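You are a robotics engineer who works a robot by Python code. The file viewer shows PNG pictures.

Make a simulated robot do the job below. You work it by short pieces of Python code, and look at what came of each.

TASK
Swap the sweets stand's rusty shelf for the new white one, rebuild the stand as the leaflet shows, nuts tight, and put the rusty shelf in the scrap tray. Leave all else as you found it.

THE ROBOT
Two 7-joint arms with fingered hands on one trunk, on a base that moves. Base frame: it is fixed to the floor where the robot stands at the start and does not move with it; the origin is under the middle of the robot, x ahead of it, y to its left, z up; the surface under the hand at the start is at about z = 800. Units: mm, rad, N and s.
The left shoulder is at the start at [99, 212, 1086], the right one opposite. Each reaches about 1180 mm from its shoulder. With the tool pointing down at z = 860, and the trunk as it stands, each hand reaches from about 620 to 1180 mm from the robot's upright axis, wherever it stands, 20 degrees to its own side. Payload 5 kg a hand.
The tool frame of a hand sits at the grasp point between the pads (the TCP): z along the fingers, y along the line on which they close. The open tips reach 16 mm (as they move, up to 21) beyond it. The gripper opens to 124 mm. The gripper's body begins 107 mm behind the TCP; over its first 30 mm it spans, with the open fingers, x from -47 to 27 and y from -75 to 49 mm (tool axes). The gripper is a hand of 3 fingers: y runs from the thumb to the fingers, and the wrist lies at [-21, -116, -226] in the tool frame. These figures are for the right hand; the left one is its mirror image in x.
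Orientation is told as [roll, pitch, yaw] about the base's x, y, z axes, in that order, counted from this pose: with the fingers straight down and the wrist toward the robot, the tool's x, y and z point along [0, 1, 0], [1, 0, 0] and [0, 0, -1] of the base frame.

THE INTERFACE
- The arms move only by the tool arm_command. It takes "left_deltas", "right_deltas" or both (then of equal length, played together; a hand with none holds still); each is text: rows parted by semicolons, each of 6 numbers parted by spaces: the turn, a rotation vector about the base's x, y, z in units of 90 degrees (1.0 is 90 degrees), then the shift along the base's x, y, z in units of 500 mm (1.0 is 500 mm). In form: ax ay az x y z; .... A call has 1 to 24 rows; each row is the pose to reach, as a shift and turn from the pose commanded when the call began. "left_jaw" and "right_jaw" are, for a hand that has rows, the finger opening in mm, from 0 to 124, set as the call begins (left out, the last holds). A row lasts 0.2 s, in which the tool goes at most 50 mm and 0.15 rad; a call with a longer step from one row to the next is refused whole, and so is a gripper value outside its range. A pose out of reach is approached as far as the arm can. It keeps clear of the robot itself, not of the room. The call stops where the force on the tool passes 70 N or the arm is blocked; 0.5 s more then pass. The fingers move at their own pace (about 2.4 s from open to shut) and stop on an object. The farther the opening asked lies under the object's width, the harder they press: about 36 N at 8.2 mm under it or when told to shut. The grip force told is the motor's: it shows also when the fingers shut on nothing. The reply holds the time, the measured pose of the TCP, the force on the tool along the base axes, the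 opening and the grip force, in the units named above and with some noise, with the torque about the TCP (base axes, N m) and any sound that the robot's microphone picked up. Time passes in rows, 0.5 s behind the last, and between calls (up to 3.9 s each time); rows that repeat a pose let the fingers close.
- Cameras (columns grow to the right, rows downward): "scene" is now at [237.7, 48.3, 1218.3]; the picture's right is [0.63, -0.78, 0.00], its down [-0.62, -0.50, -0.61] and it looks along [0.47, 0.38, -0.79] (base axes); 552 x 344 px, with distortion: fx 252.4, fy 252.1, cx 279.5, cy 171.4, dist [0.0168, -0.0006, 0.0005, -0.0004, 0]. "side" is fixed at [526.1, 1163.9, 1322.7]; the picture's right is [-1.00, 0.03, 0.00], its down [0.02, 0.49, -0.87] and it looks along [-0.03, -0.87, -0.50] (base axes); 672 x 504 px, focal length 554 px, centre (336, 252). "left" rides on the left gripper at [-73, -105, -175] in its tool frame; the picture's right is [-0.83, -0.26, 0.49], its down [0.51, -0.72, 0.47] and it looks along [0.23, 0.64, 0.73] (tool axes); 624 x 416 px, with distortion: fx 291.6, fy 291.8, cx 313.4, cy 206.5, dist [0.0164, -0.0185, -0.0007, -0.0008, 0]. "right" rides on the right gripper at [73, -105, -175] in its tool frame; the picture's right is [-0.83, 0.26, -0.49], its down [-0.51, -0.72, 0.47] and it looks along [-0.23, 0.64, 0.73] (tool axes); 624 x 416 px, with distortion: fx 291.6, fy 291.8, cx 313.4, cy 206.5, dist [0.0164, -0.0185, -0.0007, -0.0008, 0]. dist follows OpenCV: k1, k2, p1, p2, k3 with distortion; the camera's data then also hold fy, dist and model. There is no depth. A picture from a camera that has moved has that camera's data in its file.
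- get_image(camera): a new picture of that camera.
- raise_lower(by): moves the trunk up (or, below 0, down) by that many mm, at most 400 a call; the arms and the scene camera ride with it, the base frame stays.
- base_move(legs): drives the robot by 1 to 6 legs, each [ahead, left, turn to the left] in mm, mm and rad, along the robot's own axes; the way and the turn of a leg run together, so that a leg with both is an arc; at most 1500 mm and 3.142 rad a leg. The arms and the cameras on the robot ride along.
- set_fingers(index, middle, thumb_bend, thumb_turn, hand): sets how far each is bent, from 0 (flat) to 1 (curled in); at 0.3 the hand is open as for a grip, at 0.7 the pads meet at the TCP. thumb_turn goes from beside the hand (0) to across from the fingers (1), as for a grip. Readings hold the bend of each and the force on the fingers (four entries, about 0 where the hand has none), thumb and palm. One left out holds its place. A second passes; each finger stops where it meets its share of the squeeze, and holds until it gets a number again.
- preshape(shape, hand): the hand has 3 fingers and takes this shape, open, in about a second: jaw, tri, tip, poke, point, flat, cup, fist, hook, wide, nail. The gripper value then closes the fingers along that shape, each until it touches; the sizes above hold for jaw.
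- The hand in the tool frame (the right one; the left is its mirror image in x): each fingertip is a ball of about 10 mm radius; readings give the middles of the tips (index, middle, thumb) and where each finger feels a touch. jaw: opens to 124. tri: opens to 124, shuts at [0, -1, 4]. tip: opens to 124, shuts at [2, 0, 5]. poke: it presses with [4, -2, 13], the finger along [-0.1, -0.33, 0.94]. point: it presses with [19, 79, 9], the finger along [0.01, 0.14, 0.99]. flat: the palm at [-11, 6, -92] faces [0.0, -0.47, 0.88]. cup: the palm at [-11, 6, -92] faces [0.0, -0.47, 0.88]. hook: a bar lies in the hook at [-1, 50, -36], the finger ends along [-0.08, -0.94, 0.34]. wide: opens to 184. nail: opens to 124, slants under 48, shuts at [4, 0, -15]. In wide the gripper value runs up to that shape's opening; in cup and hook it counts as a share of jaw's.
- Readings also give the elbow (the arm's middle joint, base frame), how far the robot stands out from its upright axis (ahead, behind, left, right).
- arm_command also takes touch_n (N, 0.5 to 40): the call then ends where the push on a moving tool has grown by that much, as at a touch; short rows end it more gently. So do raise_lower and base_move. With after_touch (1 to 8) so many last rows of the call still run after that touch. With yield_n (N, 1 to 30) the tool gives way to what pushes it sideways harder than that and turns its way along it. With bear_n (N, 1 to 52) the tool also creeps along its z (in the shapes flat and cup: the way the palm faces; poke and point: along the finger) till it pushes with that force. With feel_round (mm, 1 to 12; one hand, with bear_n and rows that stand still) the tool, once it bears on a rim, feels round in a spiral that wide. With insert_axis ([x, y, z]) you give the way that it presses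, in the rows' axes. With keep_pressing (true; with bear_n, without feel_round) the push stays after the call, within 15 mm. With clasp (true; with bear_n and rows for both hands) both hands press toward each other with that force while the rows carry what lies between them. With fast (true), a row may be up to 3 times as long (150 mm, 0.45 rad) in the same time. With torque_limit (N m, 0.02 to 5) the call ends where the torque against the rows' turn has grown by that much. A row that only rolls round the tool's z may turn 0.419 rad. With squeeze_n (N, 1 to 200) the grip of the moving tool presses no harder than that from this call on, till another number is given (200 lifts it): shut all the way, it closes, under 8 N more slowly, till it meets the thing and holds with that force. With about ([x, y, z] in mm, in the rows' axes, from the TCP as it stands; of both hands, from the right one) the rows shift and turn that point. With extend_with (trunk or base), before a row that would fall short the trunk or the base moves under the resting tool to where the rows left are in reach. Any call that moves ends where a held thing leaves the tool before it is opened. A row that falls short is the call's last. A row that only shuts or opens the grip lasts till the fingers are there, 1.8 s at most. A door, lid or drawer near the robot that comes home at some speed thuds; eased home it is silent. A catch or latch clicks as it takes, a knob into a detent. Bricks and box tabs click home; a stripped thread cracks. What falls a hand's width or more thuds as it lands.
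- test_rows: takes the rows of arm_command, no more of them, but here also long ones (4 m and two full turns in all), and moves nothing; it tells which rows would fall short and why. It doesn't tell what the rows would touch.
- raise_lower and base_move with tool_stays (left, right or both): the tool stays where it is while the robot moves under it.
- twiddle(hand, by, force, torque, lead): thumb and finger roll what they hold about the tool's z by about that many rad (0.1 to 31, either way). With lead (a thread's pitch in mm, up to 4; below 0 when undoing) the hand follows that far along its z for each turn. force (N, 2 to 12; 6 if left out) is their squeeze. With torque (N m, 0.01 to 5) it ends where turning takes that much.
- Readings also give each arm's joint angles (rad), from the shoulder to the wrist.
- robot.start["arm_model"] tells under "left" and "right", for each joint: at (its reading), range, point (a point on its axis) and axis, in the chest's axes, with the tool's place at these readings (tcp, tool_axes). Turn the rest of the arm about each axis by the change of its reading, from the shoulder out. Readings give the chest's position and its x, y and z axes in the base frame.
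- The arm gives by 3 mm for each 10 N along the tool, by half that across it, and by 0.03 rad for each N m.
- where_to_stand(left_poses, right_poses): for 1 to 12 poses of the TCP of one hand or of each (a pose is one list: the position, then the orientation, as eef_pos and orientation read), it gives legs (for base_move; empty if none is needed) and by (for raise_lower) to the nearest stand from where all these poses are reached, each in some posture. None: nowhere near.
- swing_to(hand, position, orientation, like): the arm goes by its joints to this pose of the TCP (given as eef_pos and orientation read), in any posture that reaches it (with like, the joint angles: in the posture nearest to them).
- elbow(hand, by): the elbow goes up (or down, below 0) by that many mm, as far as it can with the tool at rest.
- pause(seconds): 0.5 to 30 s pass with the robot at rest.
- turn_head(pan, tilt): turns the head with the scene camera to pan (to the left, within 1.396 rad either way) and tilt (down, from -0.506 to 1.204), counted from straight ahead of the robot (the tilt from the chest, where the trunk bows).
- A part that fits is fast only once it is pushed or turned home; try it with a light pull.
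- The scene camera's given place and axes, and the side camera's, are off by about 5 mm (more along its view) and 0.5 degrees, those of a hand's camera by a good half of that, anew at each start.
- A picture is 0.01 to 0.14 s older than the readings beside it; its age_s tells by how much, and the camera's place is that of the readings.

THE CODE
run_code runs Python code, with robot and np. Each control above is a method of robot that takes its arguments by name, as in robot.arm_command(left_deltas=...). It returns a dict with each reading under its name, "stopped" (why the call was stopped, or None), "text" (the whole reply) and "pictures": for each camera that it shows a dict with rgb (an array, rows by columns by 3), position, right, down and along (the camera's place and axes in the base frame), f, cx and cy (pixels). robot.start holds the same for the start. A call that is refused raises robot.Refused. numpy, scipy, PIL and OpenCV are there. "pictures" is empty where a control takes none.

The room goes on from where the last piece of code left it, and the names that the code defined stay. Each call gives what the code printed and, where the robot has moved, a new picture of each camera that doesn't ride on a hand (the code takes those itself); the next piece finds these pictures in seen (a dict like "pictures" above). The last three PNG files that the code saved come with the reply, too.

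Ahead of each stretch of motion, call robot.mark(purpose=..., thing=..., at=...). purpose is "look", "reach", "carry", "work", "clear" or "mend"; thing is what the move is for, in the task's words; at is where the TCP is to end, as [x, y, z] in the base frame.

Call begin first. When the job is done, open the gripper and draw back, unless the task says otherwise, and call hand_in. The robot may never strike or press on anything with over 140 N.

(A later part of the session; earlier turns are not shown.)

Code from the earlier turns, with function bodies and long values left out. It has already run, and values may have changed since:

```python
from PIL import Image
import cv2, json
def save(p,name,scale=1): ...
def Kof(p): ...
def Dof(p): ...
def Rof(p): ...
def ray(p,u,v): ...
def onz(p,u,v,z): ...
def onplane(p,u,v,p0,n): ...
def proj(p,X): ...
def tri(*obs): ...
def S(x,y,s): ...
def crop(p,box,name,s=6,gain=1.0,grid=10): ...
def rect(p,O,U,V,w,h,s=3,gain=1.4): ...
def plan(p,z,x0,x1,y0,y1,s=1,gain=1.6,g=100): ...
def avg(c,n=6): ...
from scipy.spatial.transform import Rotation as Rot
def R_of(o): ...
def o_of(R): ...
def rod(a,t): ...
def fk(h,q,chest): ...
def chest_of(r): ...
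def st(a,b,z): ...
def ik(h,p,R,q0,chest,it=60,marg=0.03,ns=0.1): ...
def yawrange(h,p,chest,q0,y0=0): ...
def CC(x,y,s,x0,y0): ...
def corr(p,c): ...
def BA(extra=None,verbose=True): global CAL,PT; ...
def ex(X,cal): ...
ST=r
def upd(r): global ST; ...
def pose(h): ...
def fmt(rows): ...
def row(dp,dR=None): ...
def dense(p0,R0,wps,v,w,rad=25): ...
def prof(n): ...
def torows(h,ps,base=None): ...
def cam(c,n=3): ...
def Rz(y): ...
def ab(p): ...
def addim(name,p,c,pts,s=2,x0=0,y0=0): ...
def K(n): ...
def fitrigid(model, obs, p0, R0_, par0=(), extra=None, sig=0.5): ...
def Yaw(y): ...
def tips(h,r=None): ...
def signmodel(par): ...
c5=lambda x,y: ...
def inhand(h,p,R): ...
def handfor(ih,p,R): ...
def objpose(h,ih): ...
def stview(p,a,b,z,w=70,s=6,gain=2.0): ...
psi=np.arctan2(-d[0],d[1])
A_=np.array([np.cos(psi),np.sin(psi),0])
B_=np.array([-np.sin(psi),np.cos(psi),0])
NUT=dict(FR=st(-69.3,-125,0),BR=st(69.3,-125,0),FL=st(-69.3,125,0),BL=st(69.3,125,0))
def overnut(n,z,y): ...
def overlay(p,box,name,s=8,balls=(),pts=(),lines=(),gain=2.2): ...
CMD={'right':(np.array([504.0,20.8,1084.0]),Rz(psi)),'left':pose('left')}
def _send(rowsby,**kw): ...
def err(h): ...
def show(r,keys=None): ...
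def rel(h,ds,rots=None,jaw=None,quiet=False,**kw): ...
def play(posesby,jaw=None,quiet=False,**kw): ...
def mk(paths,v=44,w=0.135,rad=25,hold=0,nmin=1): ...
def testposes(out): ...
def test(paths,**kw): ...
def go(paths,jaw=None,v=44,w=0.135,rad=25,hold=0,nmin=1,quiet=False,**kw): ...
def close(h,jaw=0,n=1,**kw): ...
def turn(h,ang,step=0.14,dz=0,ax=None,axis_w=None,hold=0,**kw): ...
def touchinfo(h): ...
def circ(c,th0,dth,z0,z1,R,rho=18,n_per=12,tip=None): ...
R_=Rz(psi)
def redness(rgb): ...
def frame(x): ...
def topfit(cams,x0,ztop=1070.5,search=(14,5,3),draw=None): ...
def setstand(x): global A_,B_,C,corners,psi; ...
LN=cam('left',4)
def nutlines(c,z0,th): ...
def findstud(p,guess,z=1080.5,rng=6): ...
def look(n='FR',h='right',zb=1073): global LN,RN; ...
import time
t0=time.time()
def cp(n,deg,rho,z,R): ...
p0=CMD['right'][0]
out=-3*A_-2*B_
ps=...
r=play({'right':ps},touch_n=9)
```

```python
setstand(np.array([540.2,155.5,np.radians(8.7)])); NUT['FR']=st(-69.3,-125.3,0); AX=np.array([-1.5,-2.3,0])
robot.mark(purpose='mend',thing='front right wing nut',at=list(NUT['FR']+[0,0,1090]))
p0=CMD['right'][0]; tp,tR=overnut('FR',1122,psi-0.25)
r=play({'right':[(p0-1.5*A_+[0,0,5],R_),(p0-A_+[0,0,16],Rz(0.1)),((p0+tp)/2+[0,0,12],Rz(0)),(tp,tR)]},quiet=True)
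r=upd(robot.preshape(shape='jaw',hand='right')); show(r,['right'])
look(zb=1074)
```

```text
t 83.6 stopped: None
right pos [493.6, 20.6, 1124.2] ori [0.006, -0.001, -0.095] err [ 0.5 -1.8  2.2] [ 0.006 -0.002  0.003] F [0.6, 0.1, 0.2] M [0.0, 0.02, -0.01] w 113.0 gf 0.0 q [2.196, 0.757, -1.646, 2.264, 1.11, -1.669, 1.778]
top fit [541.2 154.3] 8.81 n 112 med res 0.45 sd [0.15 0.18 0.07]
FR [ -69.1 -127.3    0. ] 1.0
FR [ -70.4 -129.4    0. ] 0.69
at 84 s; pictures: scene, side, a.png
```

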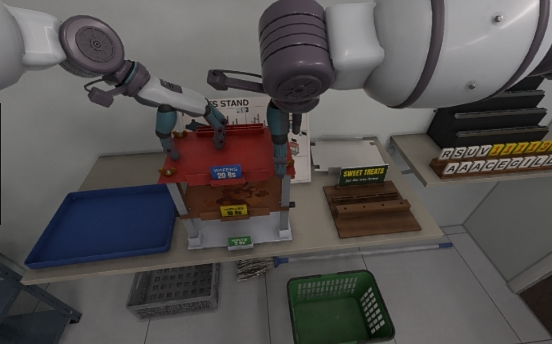

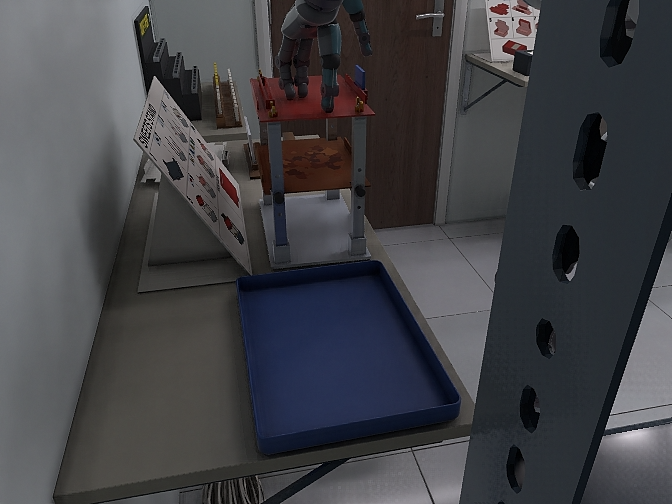

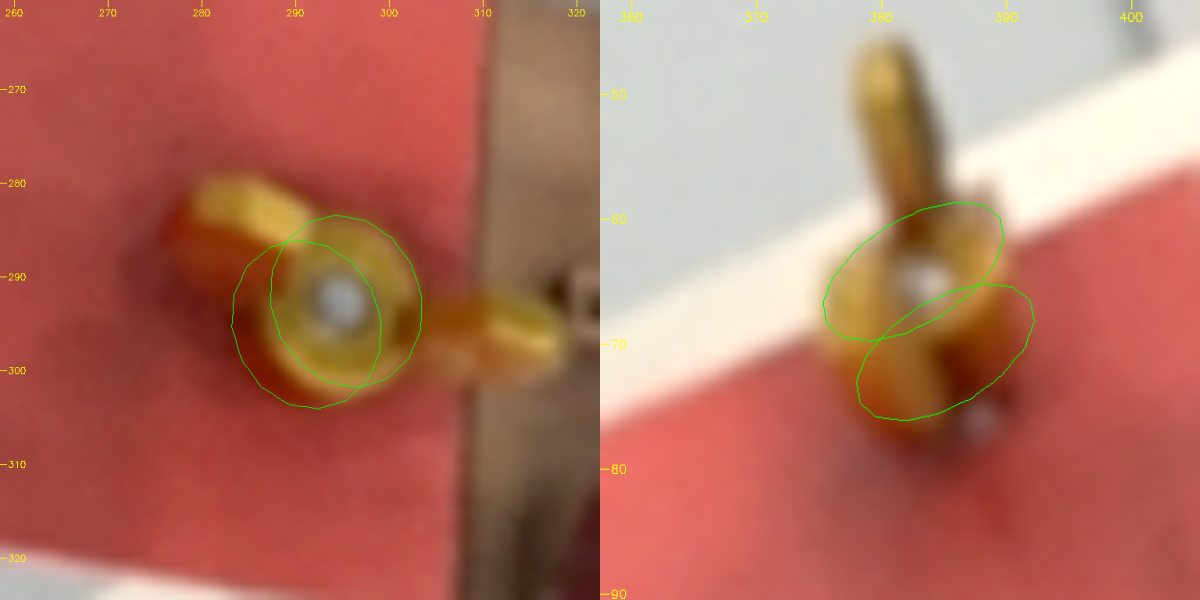

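```python
from scipy.optimize import minimize
WING=[(6,0.8),(11.5,3),(17.3,9),(18.5,14.5),(15.3,19.8),(9.8,19.8),(6,9)]
def nutparts(c,th,R=None):
    R=Yaw(th) if R is None else R; t=np.linspace(0,2*np.pi,16,endpoint=False)
    hub=np.array([[7.5*np.cos(a),7.5*np.sin(a),z] for a in t for z in (0,8)])
    parts=[hub]+[np.array([[s*r_,y,z] for r_,z in WING for y in (-1.9,1.9)]) for s in (1,-1)]
    return [q@R.T+c for q in parts]
def brassmap(p):
    f=p['rgb'].astype(np.float32)+2; v=(f[...,1]-f[...,2])/(f[...,1]+f[...,2]); return np.clip((v-0.12)/0.25,0,1)
def nutfit(cams,c0,th0=None,fixz=False,name='a.png',tilt=False):
    D=[];s=4
    for p in cams:
        u,v=proj(p,np.array(c0)+[0,0,9])[0]; w=int(30*p['f']/np.linalg.norm(c0-p['position'])*1.15); u0,v0=int(u)-w,int(v)-w
        bm=np.pad(brassmap(p),100)[v0+100:v0+100+2*w,u0+100:u0+100+2*w]
        D.append((p,u0,v0,w,cv2.resize(bm,None,fx=s,fy=s,interpolation=cv2.INTER_LINEAR)))
    def RR(x): return Rot.from_rotvec([x[4]/20,x[5]/20,0]).as_matrix()@Yaw(x[3]/15) if tilt else Yaw(x[3]/15)
    def hulls(x,p,u0,v0,s):
        return [cv2.convexHull((((proj(p,q)-[u0,v0]+.5)*s-.5)*16).astype(np.int32)) for q in nutparts(np.array([x[0],x[1],c0[2] if fixz else x[2]]),0,RR(x))]
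    def cost(x):
        c=0
        for p,u0,v0,w,bm in D:
            m=np.zeros(bm.shape,np.uint8)
            for hl in hulls(x,p,u0,v0,s): cv2.fillConvexPoly(m,hl,255,cv2.LINE_AA,4)
            c+=((m/255.)*(0.5-bm)).sum()/bm.size
        return c*100
    best=None; n=6 if tilt else 4
    for th in (np.arange(0,np.pi,np.pi/8) if th0 is None else [th0]):
        x0=np.r_[c0,th*15,0,0][:n]
        r_=minimize(cost,x0,method='Nelder-Mead',options=dict(initial_simplex=np.vstack([x0,x0+2.5*np.eye(n)]),xatol=.1,fatol=1e-3,maxfev=120 if th0 is None else 400))
        if best is None or r_.fun<best.fun: best=r_
    x=minimize(cost,best.x,method='Nelder-Mead',options=dict(initial_simplex=np.vstack([best.x,best.x+np.eye(n)]),xatol=.05,fatol=1e-4)).x
    ims=[]
    for p,u0,v0,w,bm in D:
        k=450/(2*w); im=np.pad(p['rgb'],((100,100),(100,100),(0,0)))[v0+100:v0+100+2*w,u0+100:u0+100+2*w]
        im=cv2.resize(np.clip(255*(im/255*2.0)**.8,0,255).astype(np.uint8),(450,450),interpolation=cv2.INTER_CUBIC)
        for hl in hulls(x,p,u0,v0,k): cv2.polylines(im,[hl],True,(0,255,0),1,cv2.LINE_AA,4)
        ims.append(im)
    if name: Image.fromarray(np.hstack(ims)).save(name)
    c=np.array([x[0],x[1],c0[2] if fixz else x[2]]); th=(x[3]/15)%np.pi
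    print('nut',c.round(1),'ab',ab(c),'wing deg rel stand',round(np.degrees((th-psi)%np.pi),1),'score',round(cost(x),2),('tilt deg',np.degrees(x[4:6]/20).round(1)) if tilt else '')
    return c,th
c,th=nutfit([RN,LN],st(-69.5,-128,1074))
nutfit([RN,LN],st(69.3,-125,1071),psi+np.pi/2,name='b.png')
```

```text
nut [ 492.1   18.  1073.9] ab [ -69.4 -127.2 1073.9] wing deg rel stand 82.9 score -6.28 
nut [ 631.4   41.1 1069.9] ab [  71.8 -125.7 1069.9] wing deg rel stand 94.4 score -4.26
at 84 s; pictures: a.png, b.png
```

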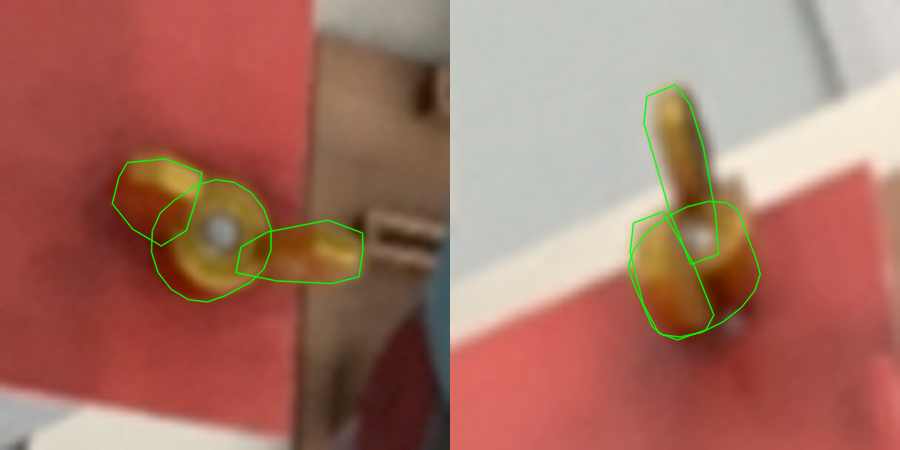

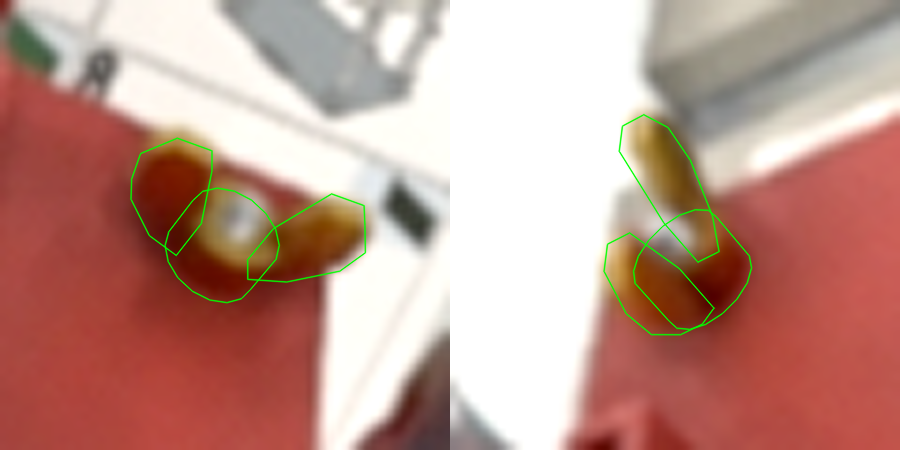

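```python
NUT['FR']=st(-69.3,-126,0)
robot.mark(purpose='work',thing='front right wing nut',at=list(NUT['FR']+[0,0,1092]))
y0=psi-np.radians(7)
r=go({'right':[overnut('FR',1114,y0),overnut('FR',1092,y0)]},jaw={'right':24},v=5,nmin=9,quiet=True); show(r,['right'])
r=close('right',0,squeeze_n=12); touchinfo('right')
try:
    r=turn('right',np.pi,0.3,dz=2.0,hold=2,torque_limit=0.3)
except robot.Refused as e:
    print('refused',e)
touchinfo('right'); print(ST.get('right_mean force'))
```

```text
t 86.6 stopped: None
right pos [495.9, 20.2, 1092.9] ori [0.003, 0.0, 0.034] err [ 1.6 -0.5  0.9] [0.003 0.    0.002] F [-0.1, 0.0, 1.0] M [0.04, 0.01, -0.01] w 24.5 gf 0.0 q [2.135, 0.794, -1.674, 2.278, 1.026, -1.564, 1.667]
t 88.3 stopped: None
right pos [494.6, 21.7, 1094.8] ori [0.003, -0.001, 0.034] err [0.3 1.  2.8] [ 0.003 -0.001  0.002] F [-1.3, -0.6, 5.0] M [0.0, 0.07, -0.03] w 3.3 gf 0.1 q [2.135, 0.794, -1.67, 2.276, 1.03, -1.564, 1.667]
[[8.4, 7.1, 4.0], [-15.1, 7.0, 3.7], [0.1, -12.2, 2.7]] [0.0, 0.1, 0.1, 0.0, 0.1, 0.0]
[[8.4, 7.1, 4.0], [-15.1, 7.0, 3.7], [0.1, -12.2, 2.7]] None [0.0, 0.1, 0.1, 0.0, 0.1, 0.0]
t 91.2 stopped: None
right pos [490.0, 17.7, 1097.1] ori [0.0, 0.012, -3.105] err [0.2 0.1 3.1] [ 0.    -0.012  0.005] F [-3.5, 0.7, 2.1] M [0.0, -0.07, 0.0] w 0.0 gf 12.1 q [1.967, 0.606, -1.492, 1.66, 2.194, -1.84, -1.81]
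[[8.4, 7.1, 6.0], [-15.9, 2.1, 5.0], [1.1, -6.7, 2.1]] [[10.4, -0.4, 5.7], [-14.0, -5.6, 5.1], [1.2, -9.1, 13.5]] [8.7, 3.6, 0.1, 0.0, 10.4, 0.0]
[-3.53, -1.21, 2.63]
at 91 s; pictures: scene, side
```

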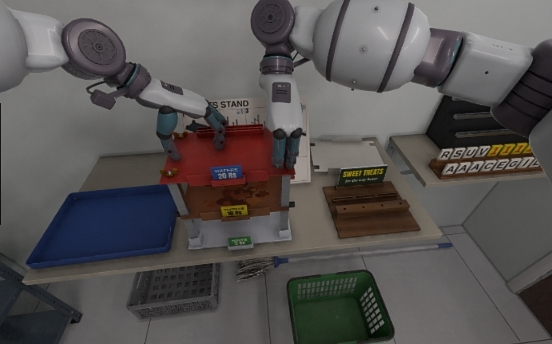

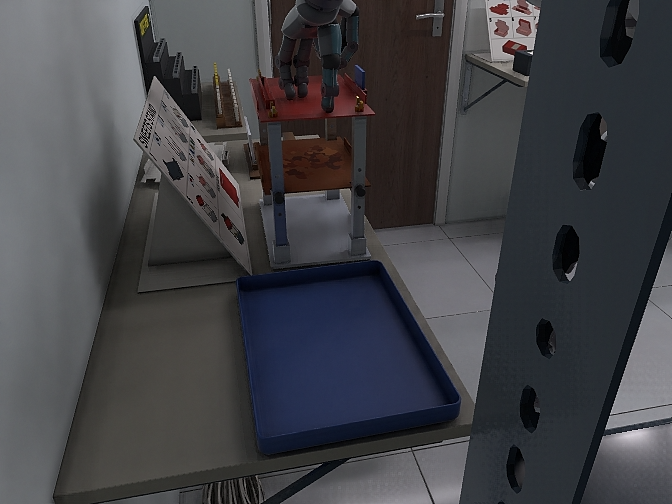

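```python
LN=cam('left',4); RN=cam('right',3); sN=cam('scene',4); sdN=cam('side',4)
T=tips('right'); print([ab(t) for t in T])
overlay(LN,(345,15,425,95),'a.png',11,T,lines=nutlines(NUT['FR'],1075,psi+np.radians(83)),gain=1.8)
a=overlay(sdN,(305,45,355,95),'b.png',14,T,gain=1.8); b=overlay(sN,(260,130,310,180),'b.png',14,T,gain=1.8)
Image.fromarray(np.hstack([a,b])).save('b.png')
overlay(RN,(270,230,360,320),'c.png',9,T)
```

```text
[array([ -79.5, -134.6, 1091. ]), array([ -71.7, -111.1, 1092.1]), array([ -65. , -129. , 1095.1])]
at 91 s; pictures: a.png, b.png, c.png
```

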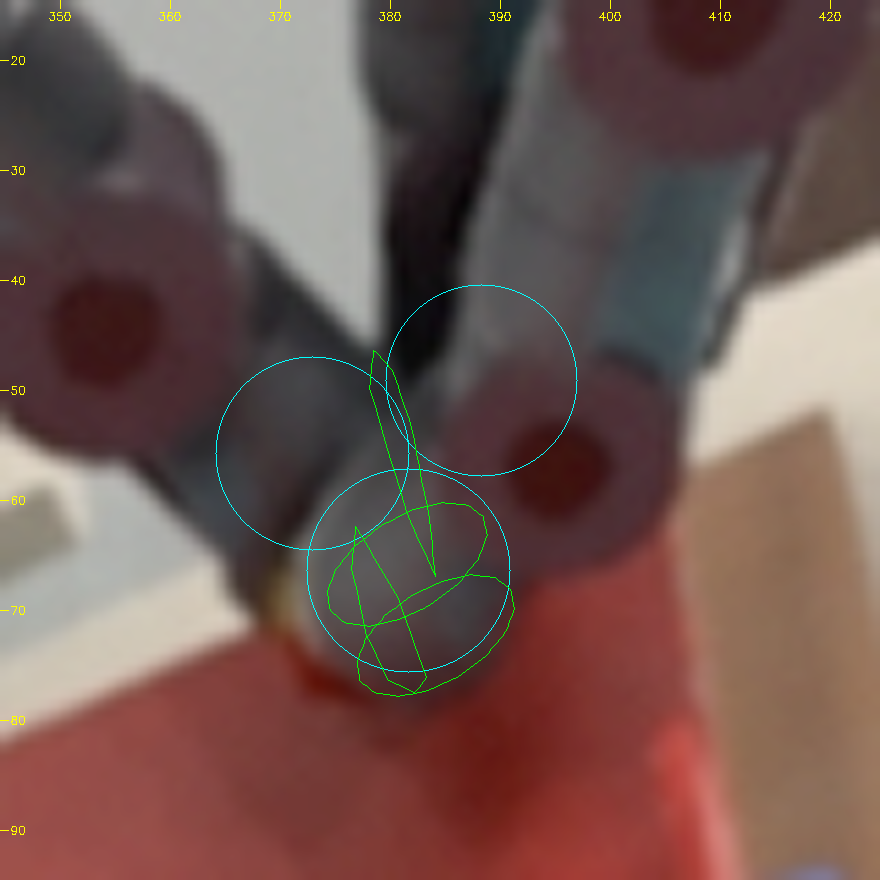

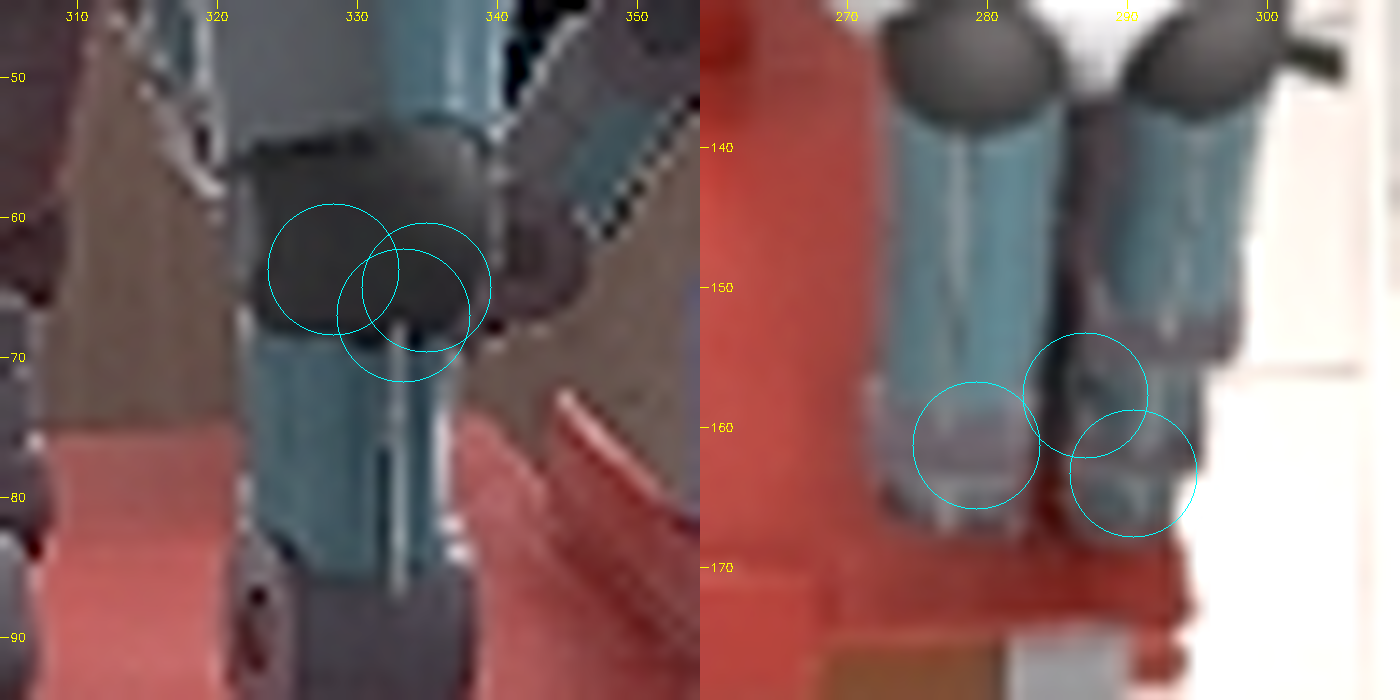

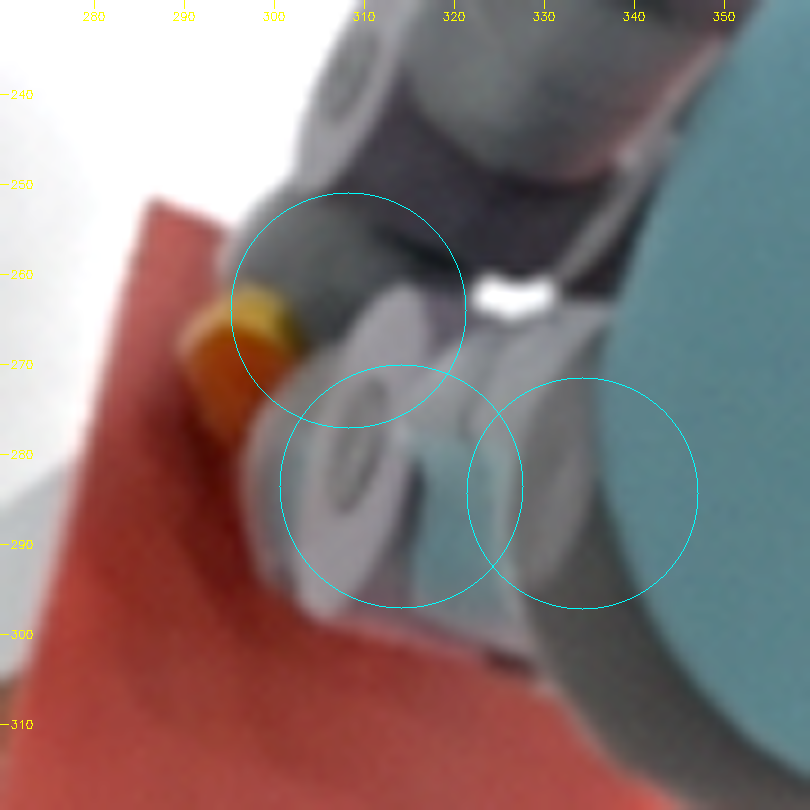

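```python
r=rel('right',[[0,0,2],[0,0,4],[0,0,4],[0,0,4],[0,0,4]]); touchinfo('right'); print(ST.get('right_mean force'),r['left_force'])
RN=cam('right',3); overlay(RN,(270,230,360,320),'c.png',7,tips('right'))
```

```text
t 92.2 stopped: None
right pos [490.0, 18.0, 1096.8] ori [0.003, 0.009, -3.105] err [ 0.2  0.4 -1.2] [-0.003 -0.009  0.005] F [-3.2, 1.2, -6.1] M [0.05, -0.01, 0.0] w 0.0 gf 12.4 q [1.967, 0.606, -1.492, 1.66, 2.196, -1.843, -1.808]
[[8.4, 7.1, 6.0], [-15.9, 2.1, 5.0], [1.1, -6.7, 2.1]] [[9.0, 0.2, 6.1], [-14.0, -5.3, 4.7], [0.6, -9.6, 13.8]] [7.9, 3.3, 0.0, 0.0, 9.4, 0.0]
[-3.32, 1.13, -6.2] [0.2, 0.6, 24.0]
at 92 s; pictures: scene, side, c.png
```

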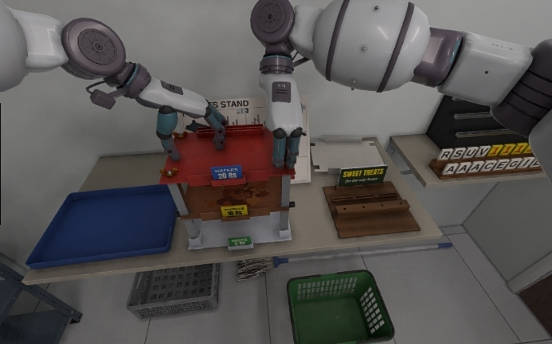

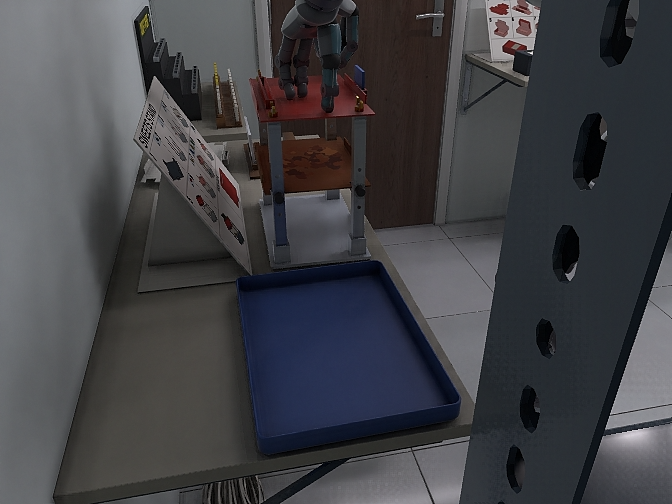

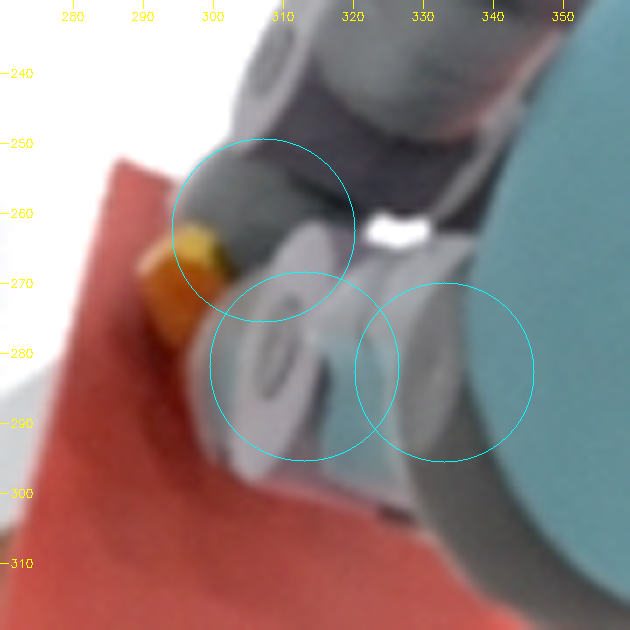

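```python
CMD['right']=(CMD['right'][0]+[0,0,1.0],CMD['right'][1])
AXS={'right':np.array([-1.5,-3.0,0]),'left':np.array([1.5,-3.0,0])}
def yaw_of(h): return o_of(CMD[h][1])[2]
def at_nut(h,c,z,y): R=Rz(y); return np.r_[c[:2],z]-R@AXS[h],R
def back(h,c,y_from,y_to,zgrip,lift=24,step=0.37,jaw=24,wait=2,**kw):
    z0=CMD[h][0][2]; zt=zgrip+lift; sg=np.sign(y_to-y_from); ps=[at_nut(h,c,z0-1,y_from)]*wait
    ps+=[at_nut(h,c,z0+(zt-z0)*.45,y_from),at_nut(h,c,z0+(zt-z0)*.85,y_from+sg*.08)]
    ya,yb_=y_from+sg*.08,y_to-sg*.08; n=int(np.ceil(abs(yb_-ya)/step)); tt=np.r_[.6,np.ones(n-1),.6]; tt=np.cumsum(tt)/tt.sum()
    ps+=[at_nut(h,c,zt,ya+(yb_-ya)*t) for t in tt]
    ps+=[at_nut(h,c,zgrip+lift*f,y_to) for f in (.65,.25,0)]
    return play({h:ps},jaw={h:jaw},quiet=True,**kw)
def stroke(h,c,y_from,y_to,dz,step=0.33,hold=2,**kw):
    z0=CMD[h][0][2]; n=int(np.ceil(abs(y_to-y_from)/step)); tt=np.r_[.5,np.ones(n-1),.5] if n>2 else np.ones(n); tt=np.cumsum(tt)/tt.sum()
    ps=[at_nut(h,c,z0+dz*t,y_from+(y_to-y_from)*t) for t in tt]
    return play({h:ps+[ps[-1]]*hold},quiet=True,**kw)
def brief(tag,h):
    r=ST; print(tag,'t',r['time_s'],'stop',r['stopped'],'z',r[h+'_eef_pos'][2],'err',err(h)[0],'F',r.get(h+'_mean force',r[h+'_force']),'Mz',r[h+'_moment'][2],'w',r[h+'_grip_width'],'touch',r.get(h+'_touch'),'ff',np.array(r[h+'_finger forces'])[[0,1,4]],[l for l in r['text'].split('\n') if 'sound' in l or 'heard' in l or 'click' in l])
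h='right'; c=NUT['FR']-0.7*A_; zb=1074.8
r=back(h,c,y0+np.pi,y0,zb+14.5); brief('back',h)
LN=cam('left',3); RN=cam('right',3); nutfit([RN,LN],np.r_[c[:2],zb],y0+np.pi/2,name='a.png')
if np.linalg.norm(r['right_force'])<4:
    r=rel(h,[np.zeros(3)]*2,jaw=0,squeeze_n=12,quiet=True); brief('close',h)
    RN=cam('right',3); overlay(RN,(270,230,360,320),'b.png',7,tips('right'))
    r=stroke(h,c,y0,y0+np.pi,2.5,torque_limit=0.3); brief('turn',h)
    RN=cam('right',3); overlay(RN,(270,230,360,320),'c.png',7,tips('right'))
```

```text
Traceback (most recent call last):
  File "code48", line 20, in <module>
    r=back(h,c,y0+np.pi,y0,zb+14.5); brief('back',h)
  File "code48", line 12, in back
    return play({h:ps},jaw={h:jaw},quiet=True,**kw)
  File "code27", line 34, in play
    r=_send({h:torows(h,ps[c*m:(c+1)*m],CMD[h]) for h,ps in posesby.items()},**a)
  File "code27", line 5, in _send
    r=upd(robot.arm_command(**a,**kw))
          ~~~~~~~~~~~~~~~~~^^^^^^^^^^
Refused: row 5 steps farther than a row can; nothing moved
at 92 s; pictures: scene, side
```

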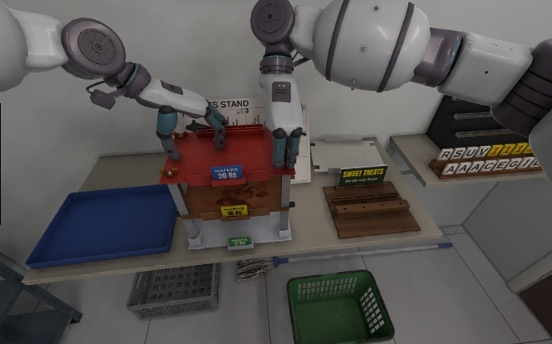

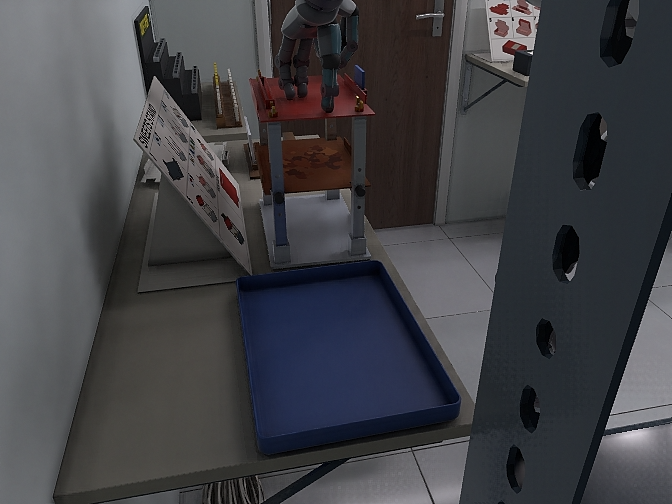

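```python
def back(h,c,y_from,y_to,zgrip,lift=24,step=0.37,jaw=24,wait=2,**kw):
    z0=CMD[h][0][2]; zt=zgrip+lift; sg=np.sign(y_to-y_from); ps=[at_nut(h,c,z0-1,y_from)]*wait
    ps+=[at_nut(h,c,z0+(zt-z0)*.55,y_from),at_nut(h,c,zt,y_from+sg*.1)]
    ya,yb_=y_from+sg*.1,y_to-sg*.1; n=int(np.ceil(abs(yb_-ya)/step)); tt=np.r_[.7,np.ones(n-1),.7]; tt=np.cumsum(tt)/tt.sum()
    ps+=[at_nut(h,c,zt,ya+(yb_-ya)*t) for t in tt]
    ps+=[at_nut(h,c,zgrip+lift*f,y_to) for f in (.7,.28,0)]
    return play({h:ps},jaw={h:jaw},quiet=True,**kw)
r=back(h,c,y0+np.pi,y0,zb+14.5); brief('back',h)
LN=cam('left',3); RN=cam('right',3); nutfit([RN,LN],np.r_[c[:2],zb],y0+np.pi/2,name='a.png')
if np.linalg.norm(r['right_force'])<4:
    r=rel(h,[np.zeros(3)]*2,jaw=0,squeeze_n=12,quiet=True); brief('close',h)
    RN=cam('right',3); overlay(RN,(270,230,360,320),'b.png',7,tips('right'))
    r=stroke(h,c,y0,y0+np.pi,2.5,torque_limit=0.3); brief('turn',h)
    RN=cam('right',3); overlay(RN,(270,230,360,320),'c.png',7,tips('right'))
```

```text
back t 95.9 stop None z 1089.8 err [2.5 1.5 0.5] F [-0.1, 0.1, 0.4] Mz -0.02 w 24.6 touch None ff [0.1 0.1 0. ] []
nut [ 490.9   19.5 1073.8] ab [ -70.3 -125.5 1073.8] wing deg rel stand 72.6 score -2.21 
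close t 97.8 stop None z 1094.1 err [-0.2  1.6  4.8] F [-0.64, 0.07, 2.47] Mz 0.01 w 4.0 touch None ff [0.1 0.  0. ] []
turn t 101.3 stop None z 1096.1 err [0.  0.9 4.3] F [0.56, -0.03, 10.36] Mz -0.03 w 0.0 touch None ff [0.1 0.  0. ] []
at 101 s; pictures: scene, side, a.png, b.png, c.png
```

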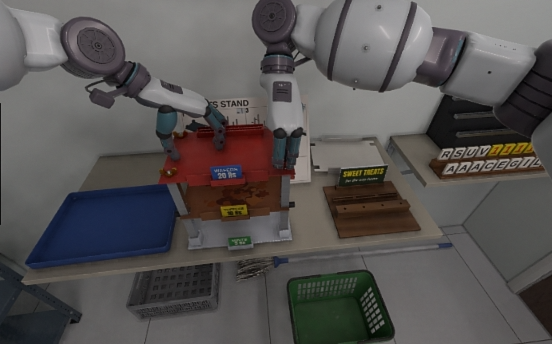

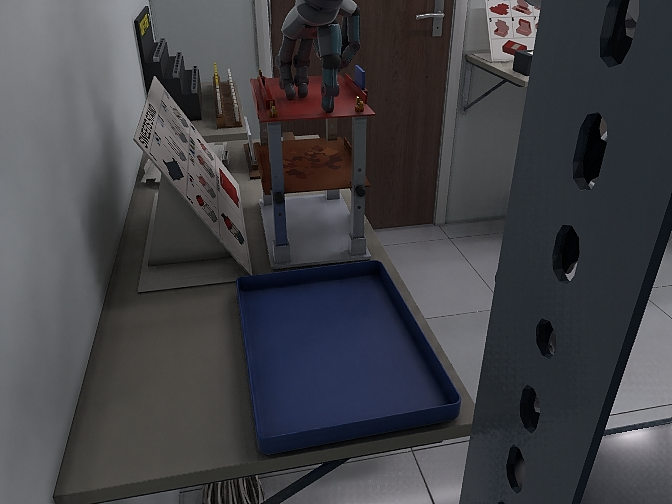

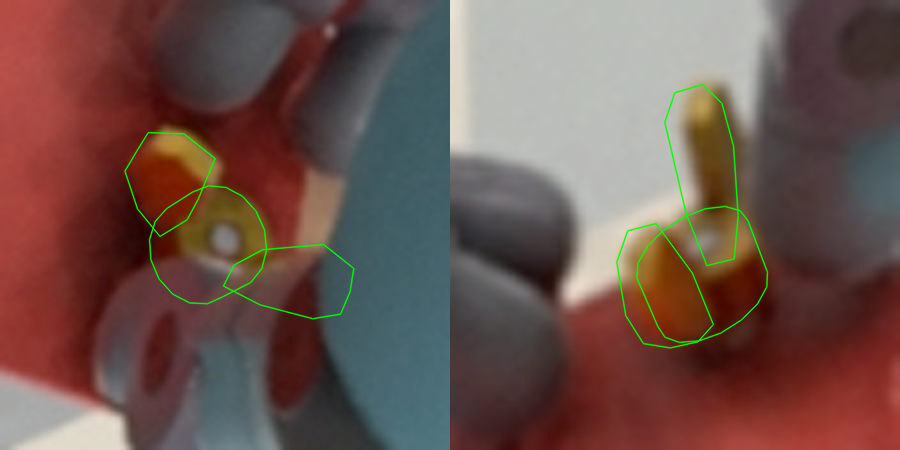

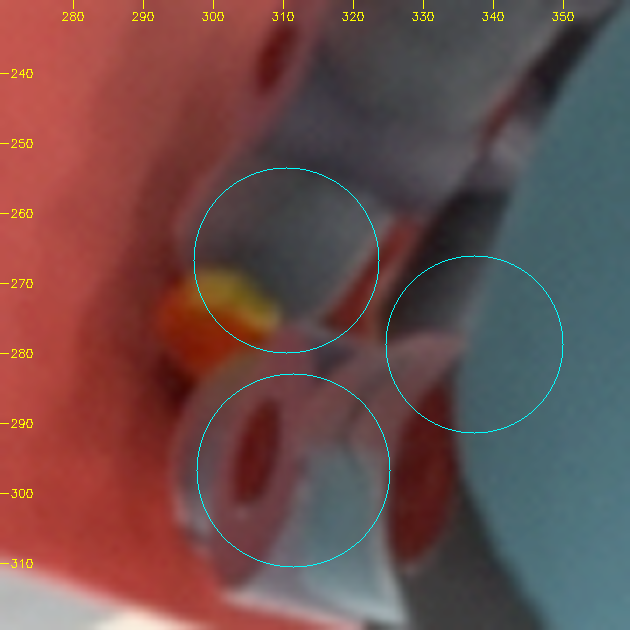

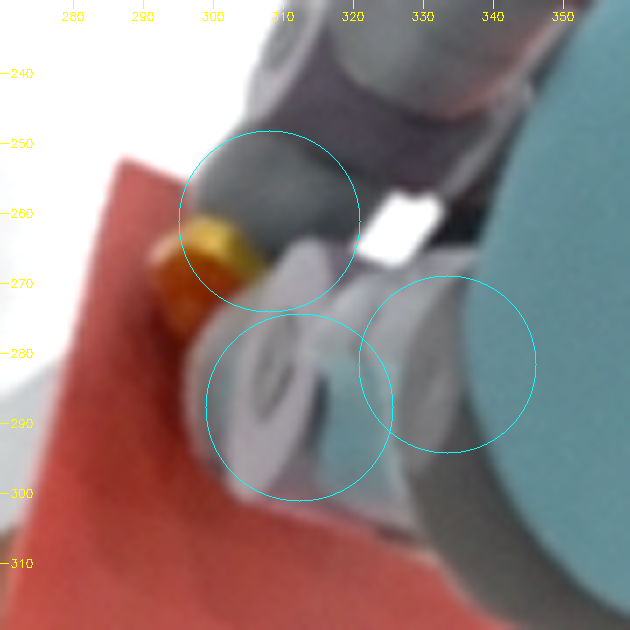

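```python
def upback(h,c,y_from,y_to,zt,step=0.37,jaw=24,wait=2,**kw):
    z0=CMD[h][0][2]; sg=np.sign(y_to-y_from); ps=[at_nut(h,c,z0+1,y_from)]*wait
    ps+=[at_nut(h,c,z0+(zt-z0)*.55,y_from),at_nut(h,c,zt,y_from+sg*.1)]
    ya=y_from+sg*.1; n=int(np.ceil(abs(y_to-ya)/step)); tt=np.r_[.7,np.ones(n-1),.6]; tt=np.cumsum(tt)/tt.sum()
    ps+=[at_nut(h,c,zt,ya+(y_to-ya)*t) for t in tt]
    return play({h:ps},jaw={h:jaw},quiet=True,**kw)
y1=psi+np.radians(10)
r=upback(h,c,y0+np.pi,y1,1122)
r=upd(robot.preshape(shape='tip',hand='right')); show(r,['right']); touchinfo('right'); print(r['right_bend'])
LN=cam('left',3); RN=cam('right',3); cN,th=nutfit([RN,LN],np.r_[c[:2],zb],name='a.png')
overlay(LN,(270,0,470,130),'b.png',5,tips('right'),gain=1.8)
```

```text
t 106.5 stopped: None
right pos [494.5, 22.9, 1121.9] ori [-0.001, -0.003, 0.332] err [ 0.8  1.5 -0.1] [ 0.    -0.003  0.004] F [-0.5, 0.2, -1.4] M [0.0, 0.0, 0.05] w 111.0 gf 0.0 q [2.149, 0.873, -1.593, 2.281, 1.1, -1.405, 1.33]
[[0.2, 70.8, 2.7], [-12.8, -5.0, -51.4], [-0.1, -70.8, 3.1]] None [0.0, 0.0, 0.0, 0.0, 0.0, 0.0]
[0.32, 0.91, 0.33, 0.97]
nut [ 489.7   19.8 1073.8] ab [ -71.5 -125.  1073.8] wing deg rel stand 71.6 score -7.2
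at 107 s; pictures: scene, side, a.png, b.png
```

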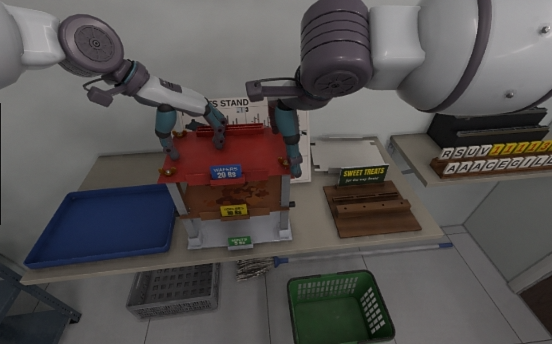

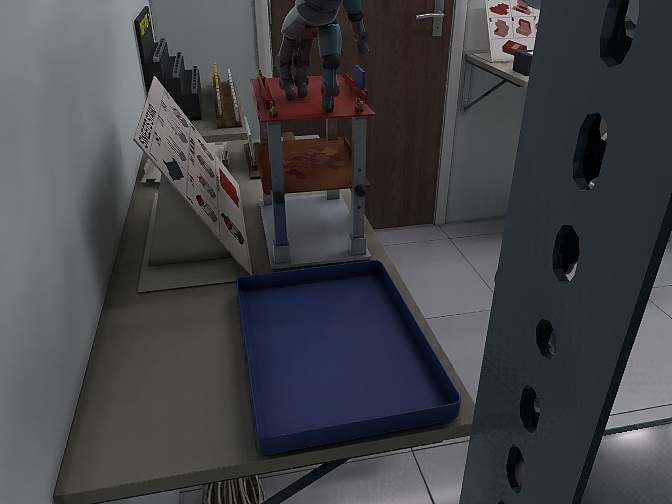

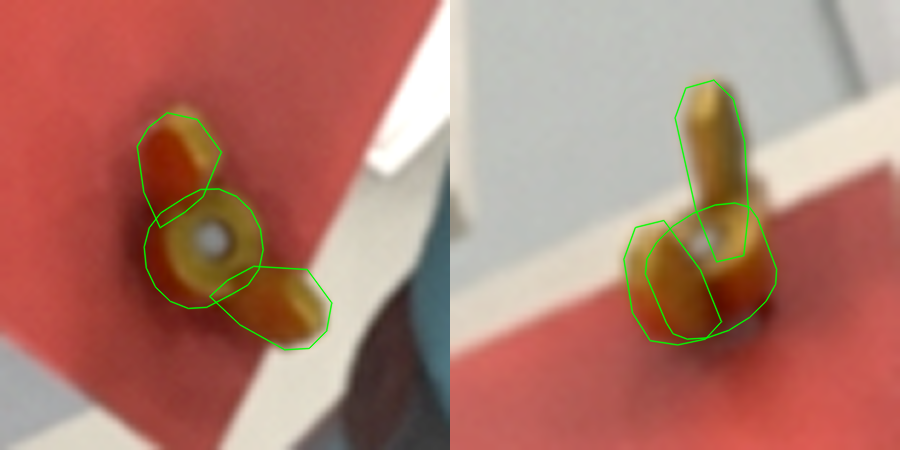

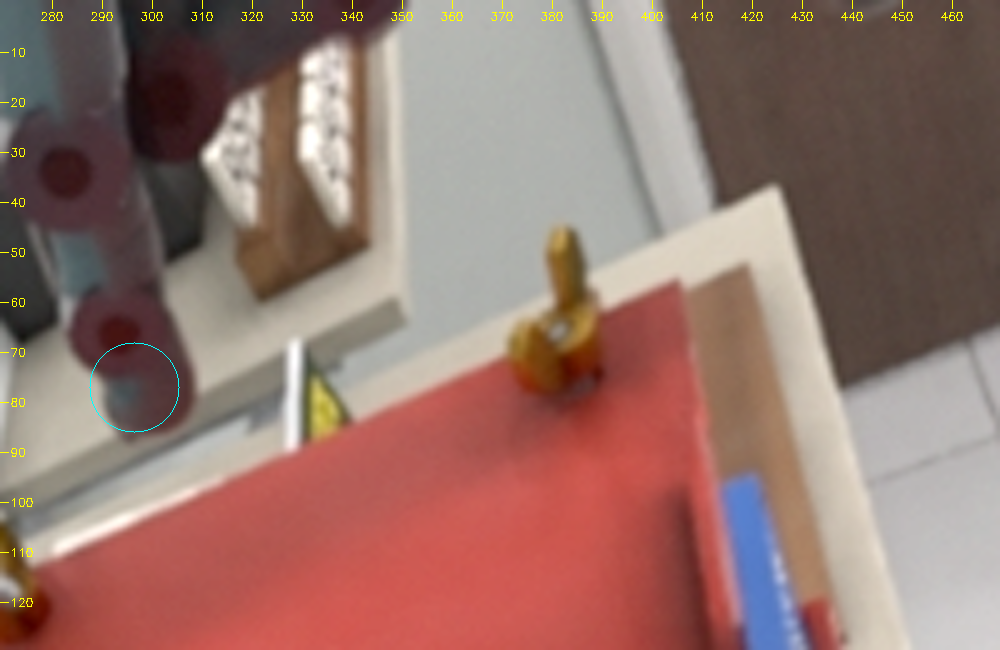

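```python
CMD['right']=(CMD['right'][0]+[0.5,1.2,0],CMD['right'][1])
AXS['right']=np.array([1.0,0,0]); c=np.r_[cN[:2],0]; y2=th
r=go({'right':[at_nut(h,c,1114,y2),at_nut(h,c,1108,y2)]},jaw={'right':50},v=20,rad=5,hold=1); touchinfo(h)
RN=cam('right',3); LN=cam('left',3); cN,th=nutfit([RN,LN],np.r_[c[:2],zb],th,name='a.png')
p,R=pose(h); print('nut in tool',(R.T@(cN-p)).round(1))
overlay(RN,(260,210,380,340),'b.png',6,tips('right'))
```

```text
t 111.5 stopped: None
right pos [490.0, 19.0, 1107.1] ori [0.0, -0.001, 1.407] err [-0.6 -0.6 -0.9] [ 0.001 -0.     0.003] F [0.4, -0.9, 0.4] M [0.03, -0.02, 0.01] w 51.5 gf 0.1 q [2.005, 0.97, -1.511, 2.08, 1.703, -0.997, -0.11]
[[1.2, 34.9, 5.7], [-11.8, -3.5, -56.4], [-0.8, -35.6, 3.3]] None [0.0, 0.1, 0.0, 0.0, 0.0, 0.0]
nut [ 488.7   20.4 1074. ] ab [ -72.4 -124.3 1074. ] wing deg rel stand 73.0 score -5.08 
nut in tool [ 1.5  1.1 33.1]
at 112 s; pictures: scene, side, a.png, b.png
```

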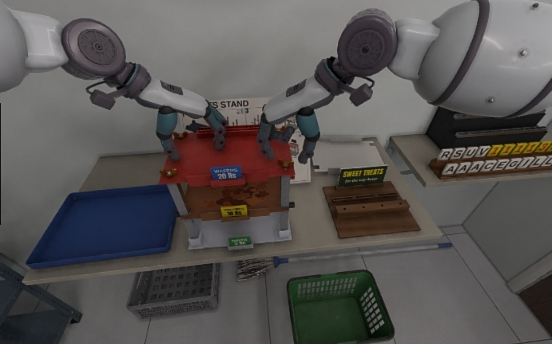

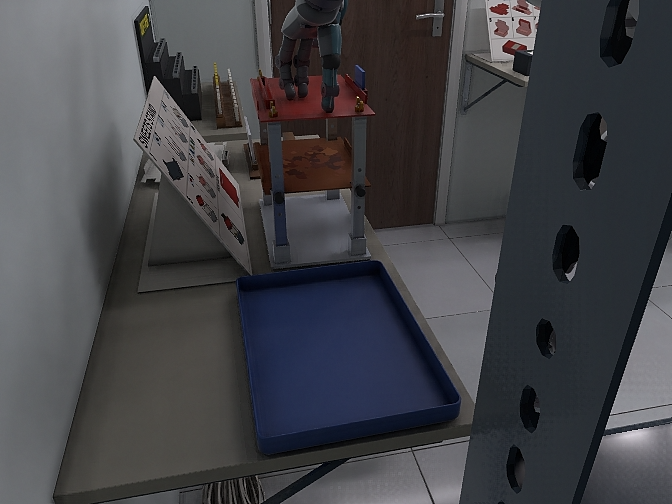

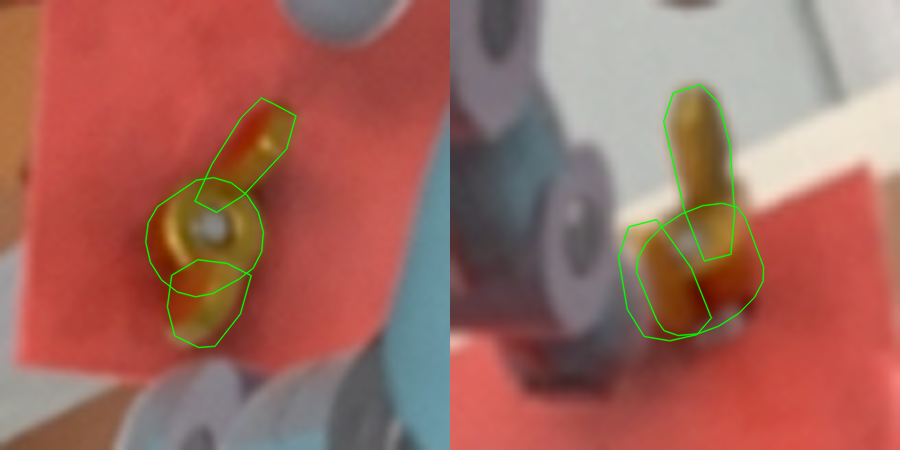

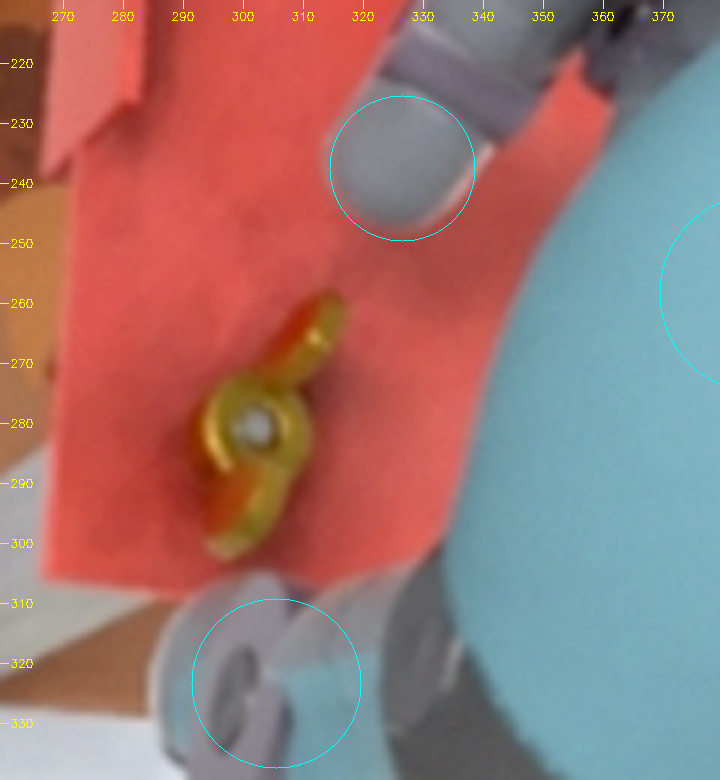

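```python
r=go({'right':[at_nut(h,c,1091,y2)]},jaw={'right':46},v=8,quiet=True); brief('down',h)
r=rel(h,[np.zeros(3)]*3,jaw=0,squeeze_n=12,quiet=True); brief('close',h); print(r['right_fingertips'],r['right_finger_force'])
RN=cam('right',3); overlay(RN,(260,210,380,340),'a.png',6,tips('right'))
r=rel(h,[[0,0,1.5]]+[[0,0,3]]*4,quiet=True); brief('pull',h)
RN=cam('right',3); overlay(RN,(260,210,380,340),'b.png',6,tips('right'))
```

```text
down t 112.6 stop None z 1090.1 err [ 0.6 -1.9 -0.9] F [0.0, 0.6, -0.2] Mz 0.01 w 45.7 touch None ff [0.  0.1 0.1] []
close t 114.3 stop None z 1090.2 err [ 0.8 -2.2 -0.8] F [0.18, -0.07, 0.1] Mz 0.03 w 28.1 touch None ff [0. 0. 0.] []
[[3.1, 26.7, 5.9], [-13.3, -6.1, -59.7], [-0.6, -28.0, 3.0]] 4.5
pull t 115.8 stop None z 1094.7 err [ 0.7 -1.   0.7] F [0.07, 1.1, -0.18] Mz -0.01 w 20.6 touch None ff [0.  0.  0.1] []
at 116 s; pictures: scene, side, a.png, b.png
```

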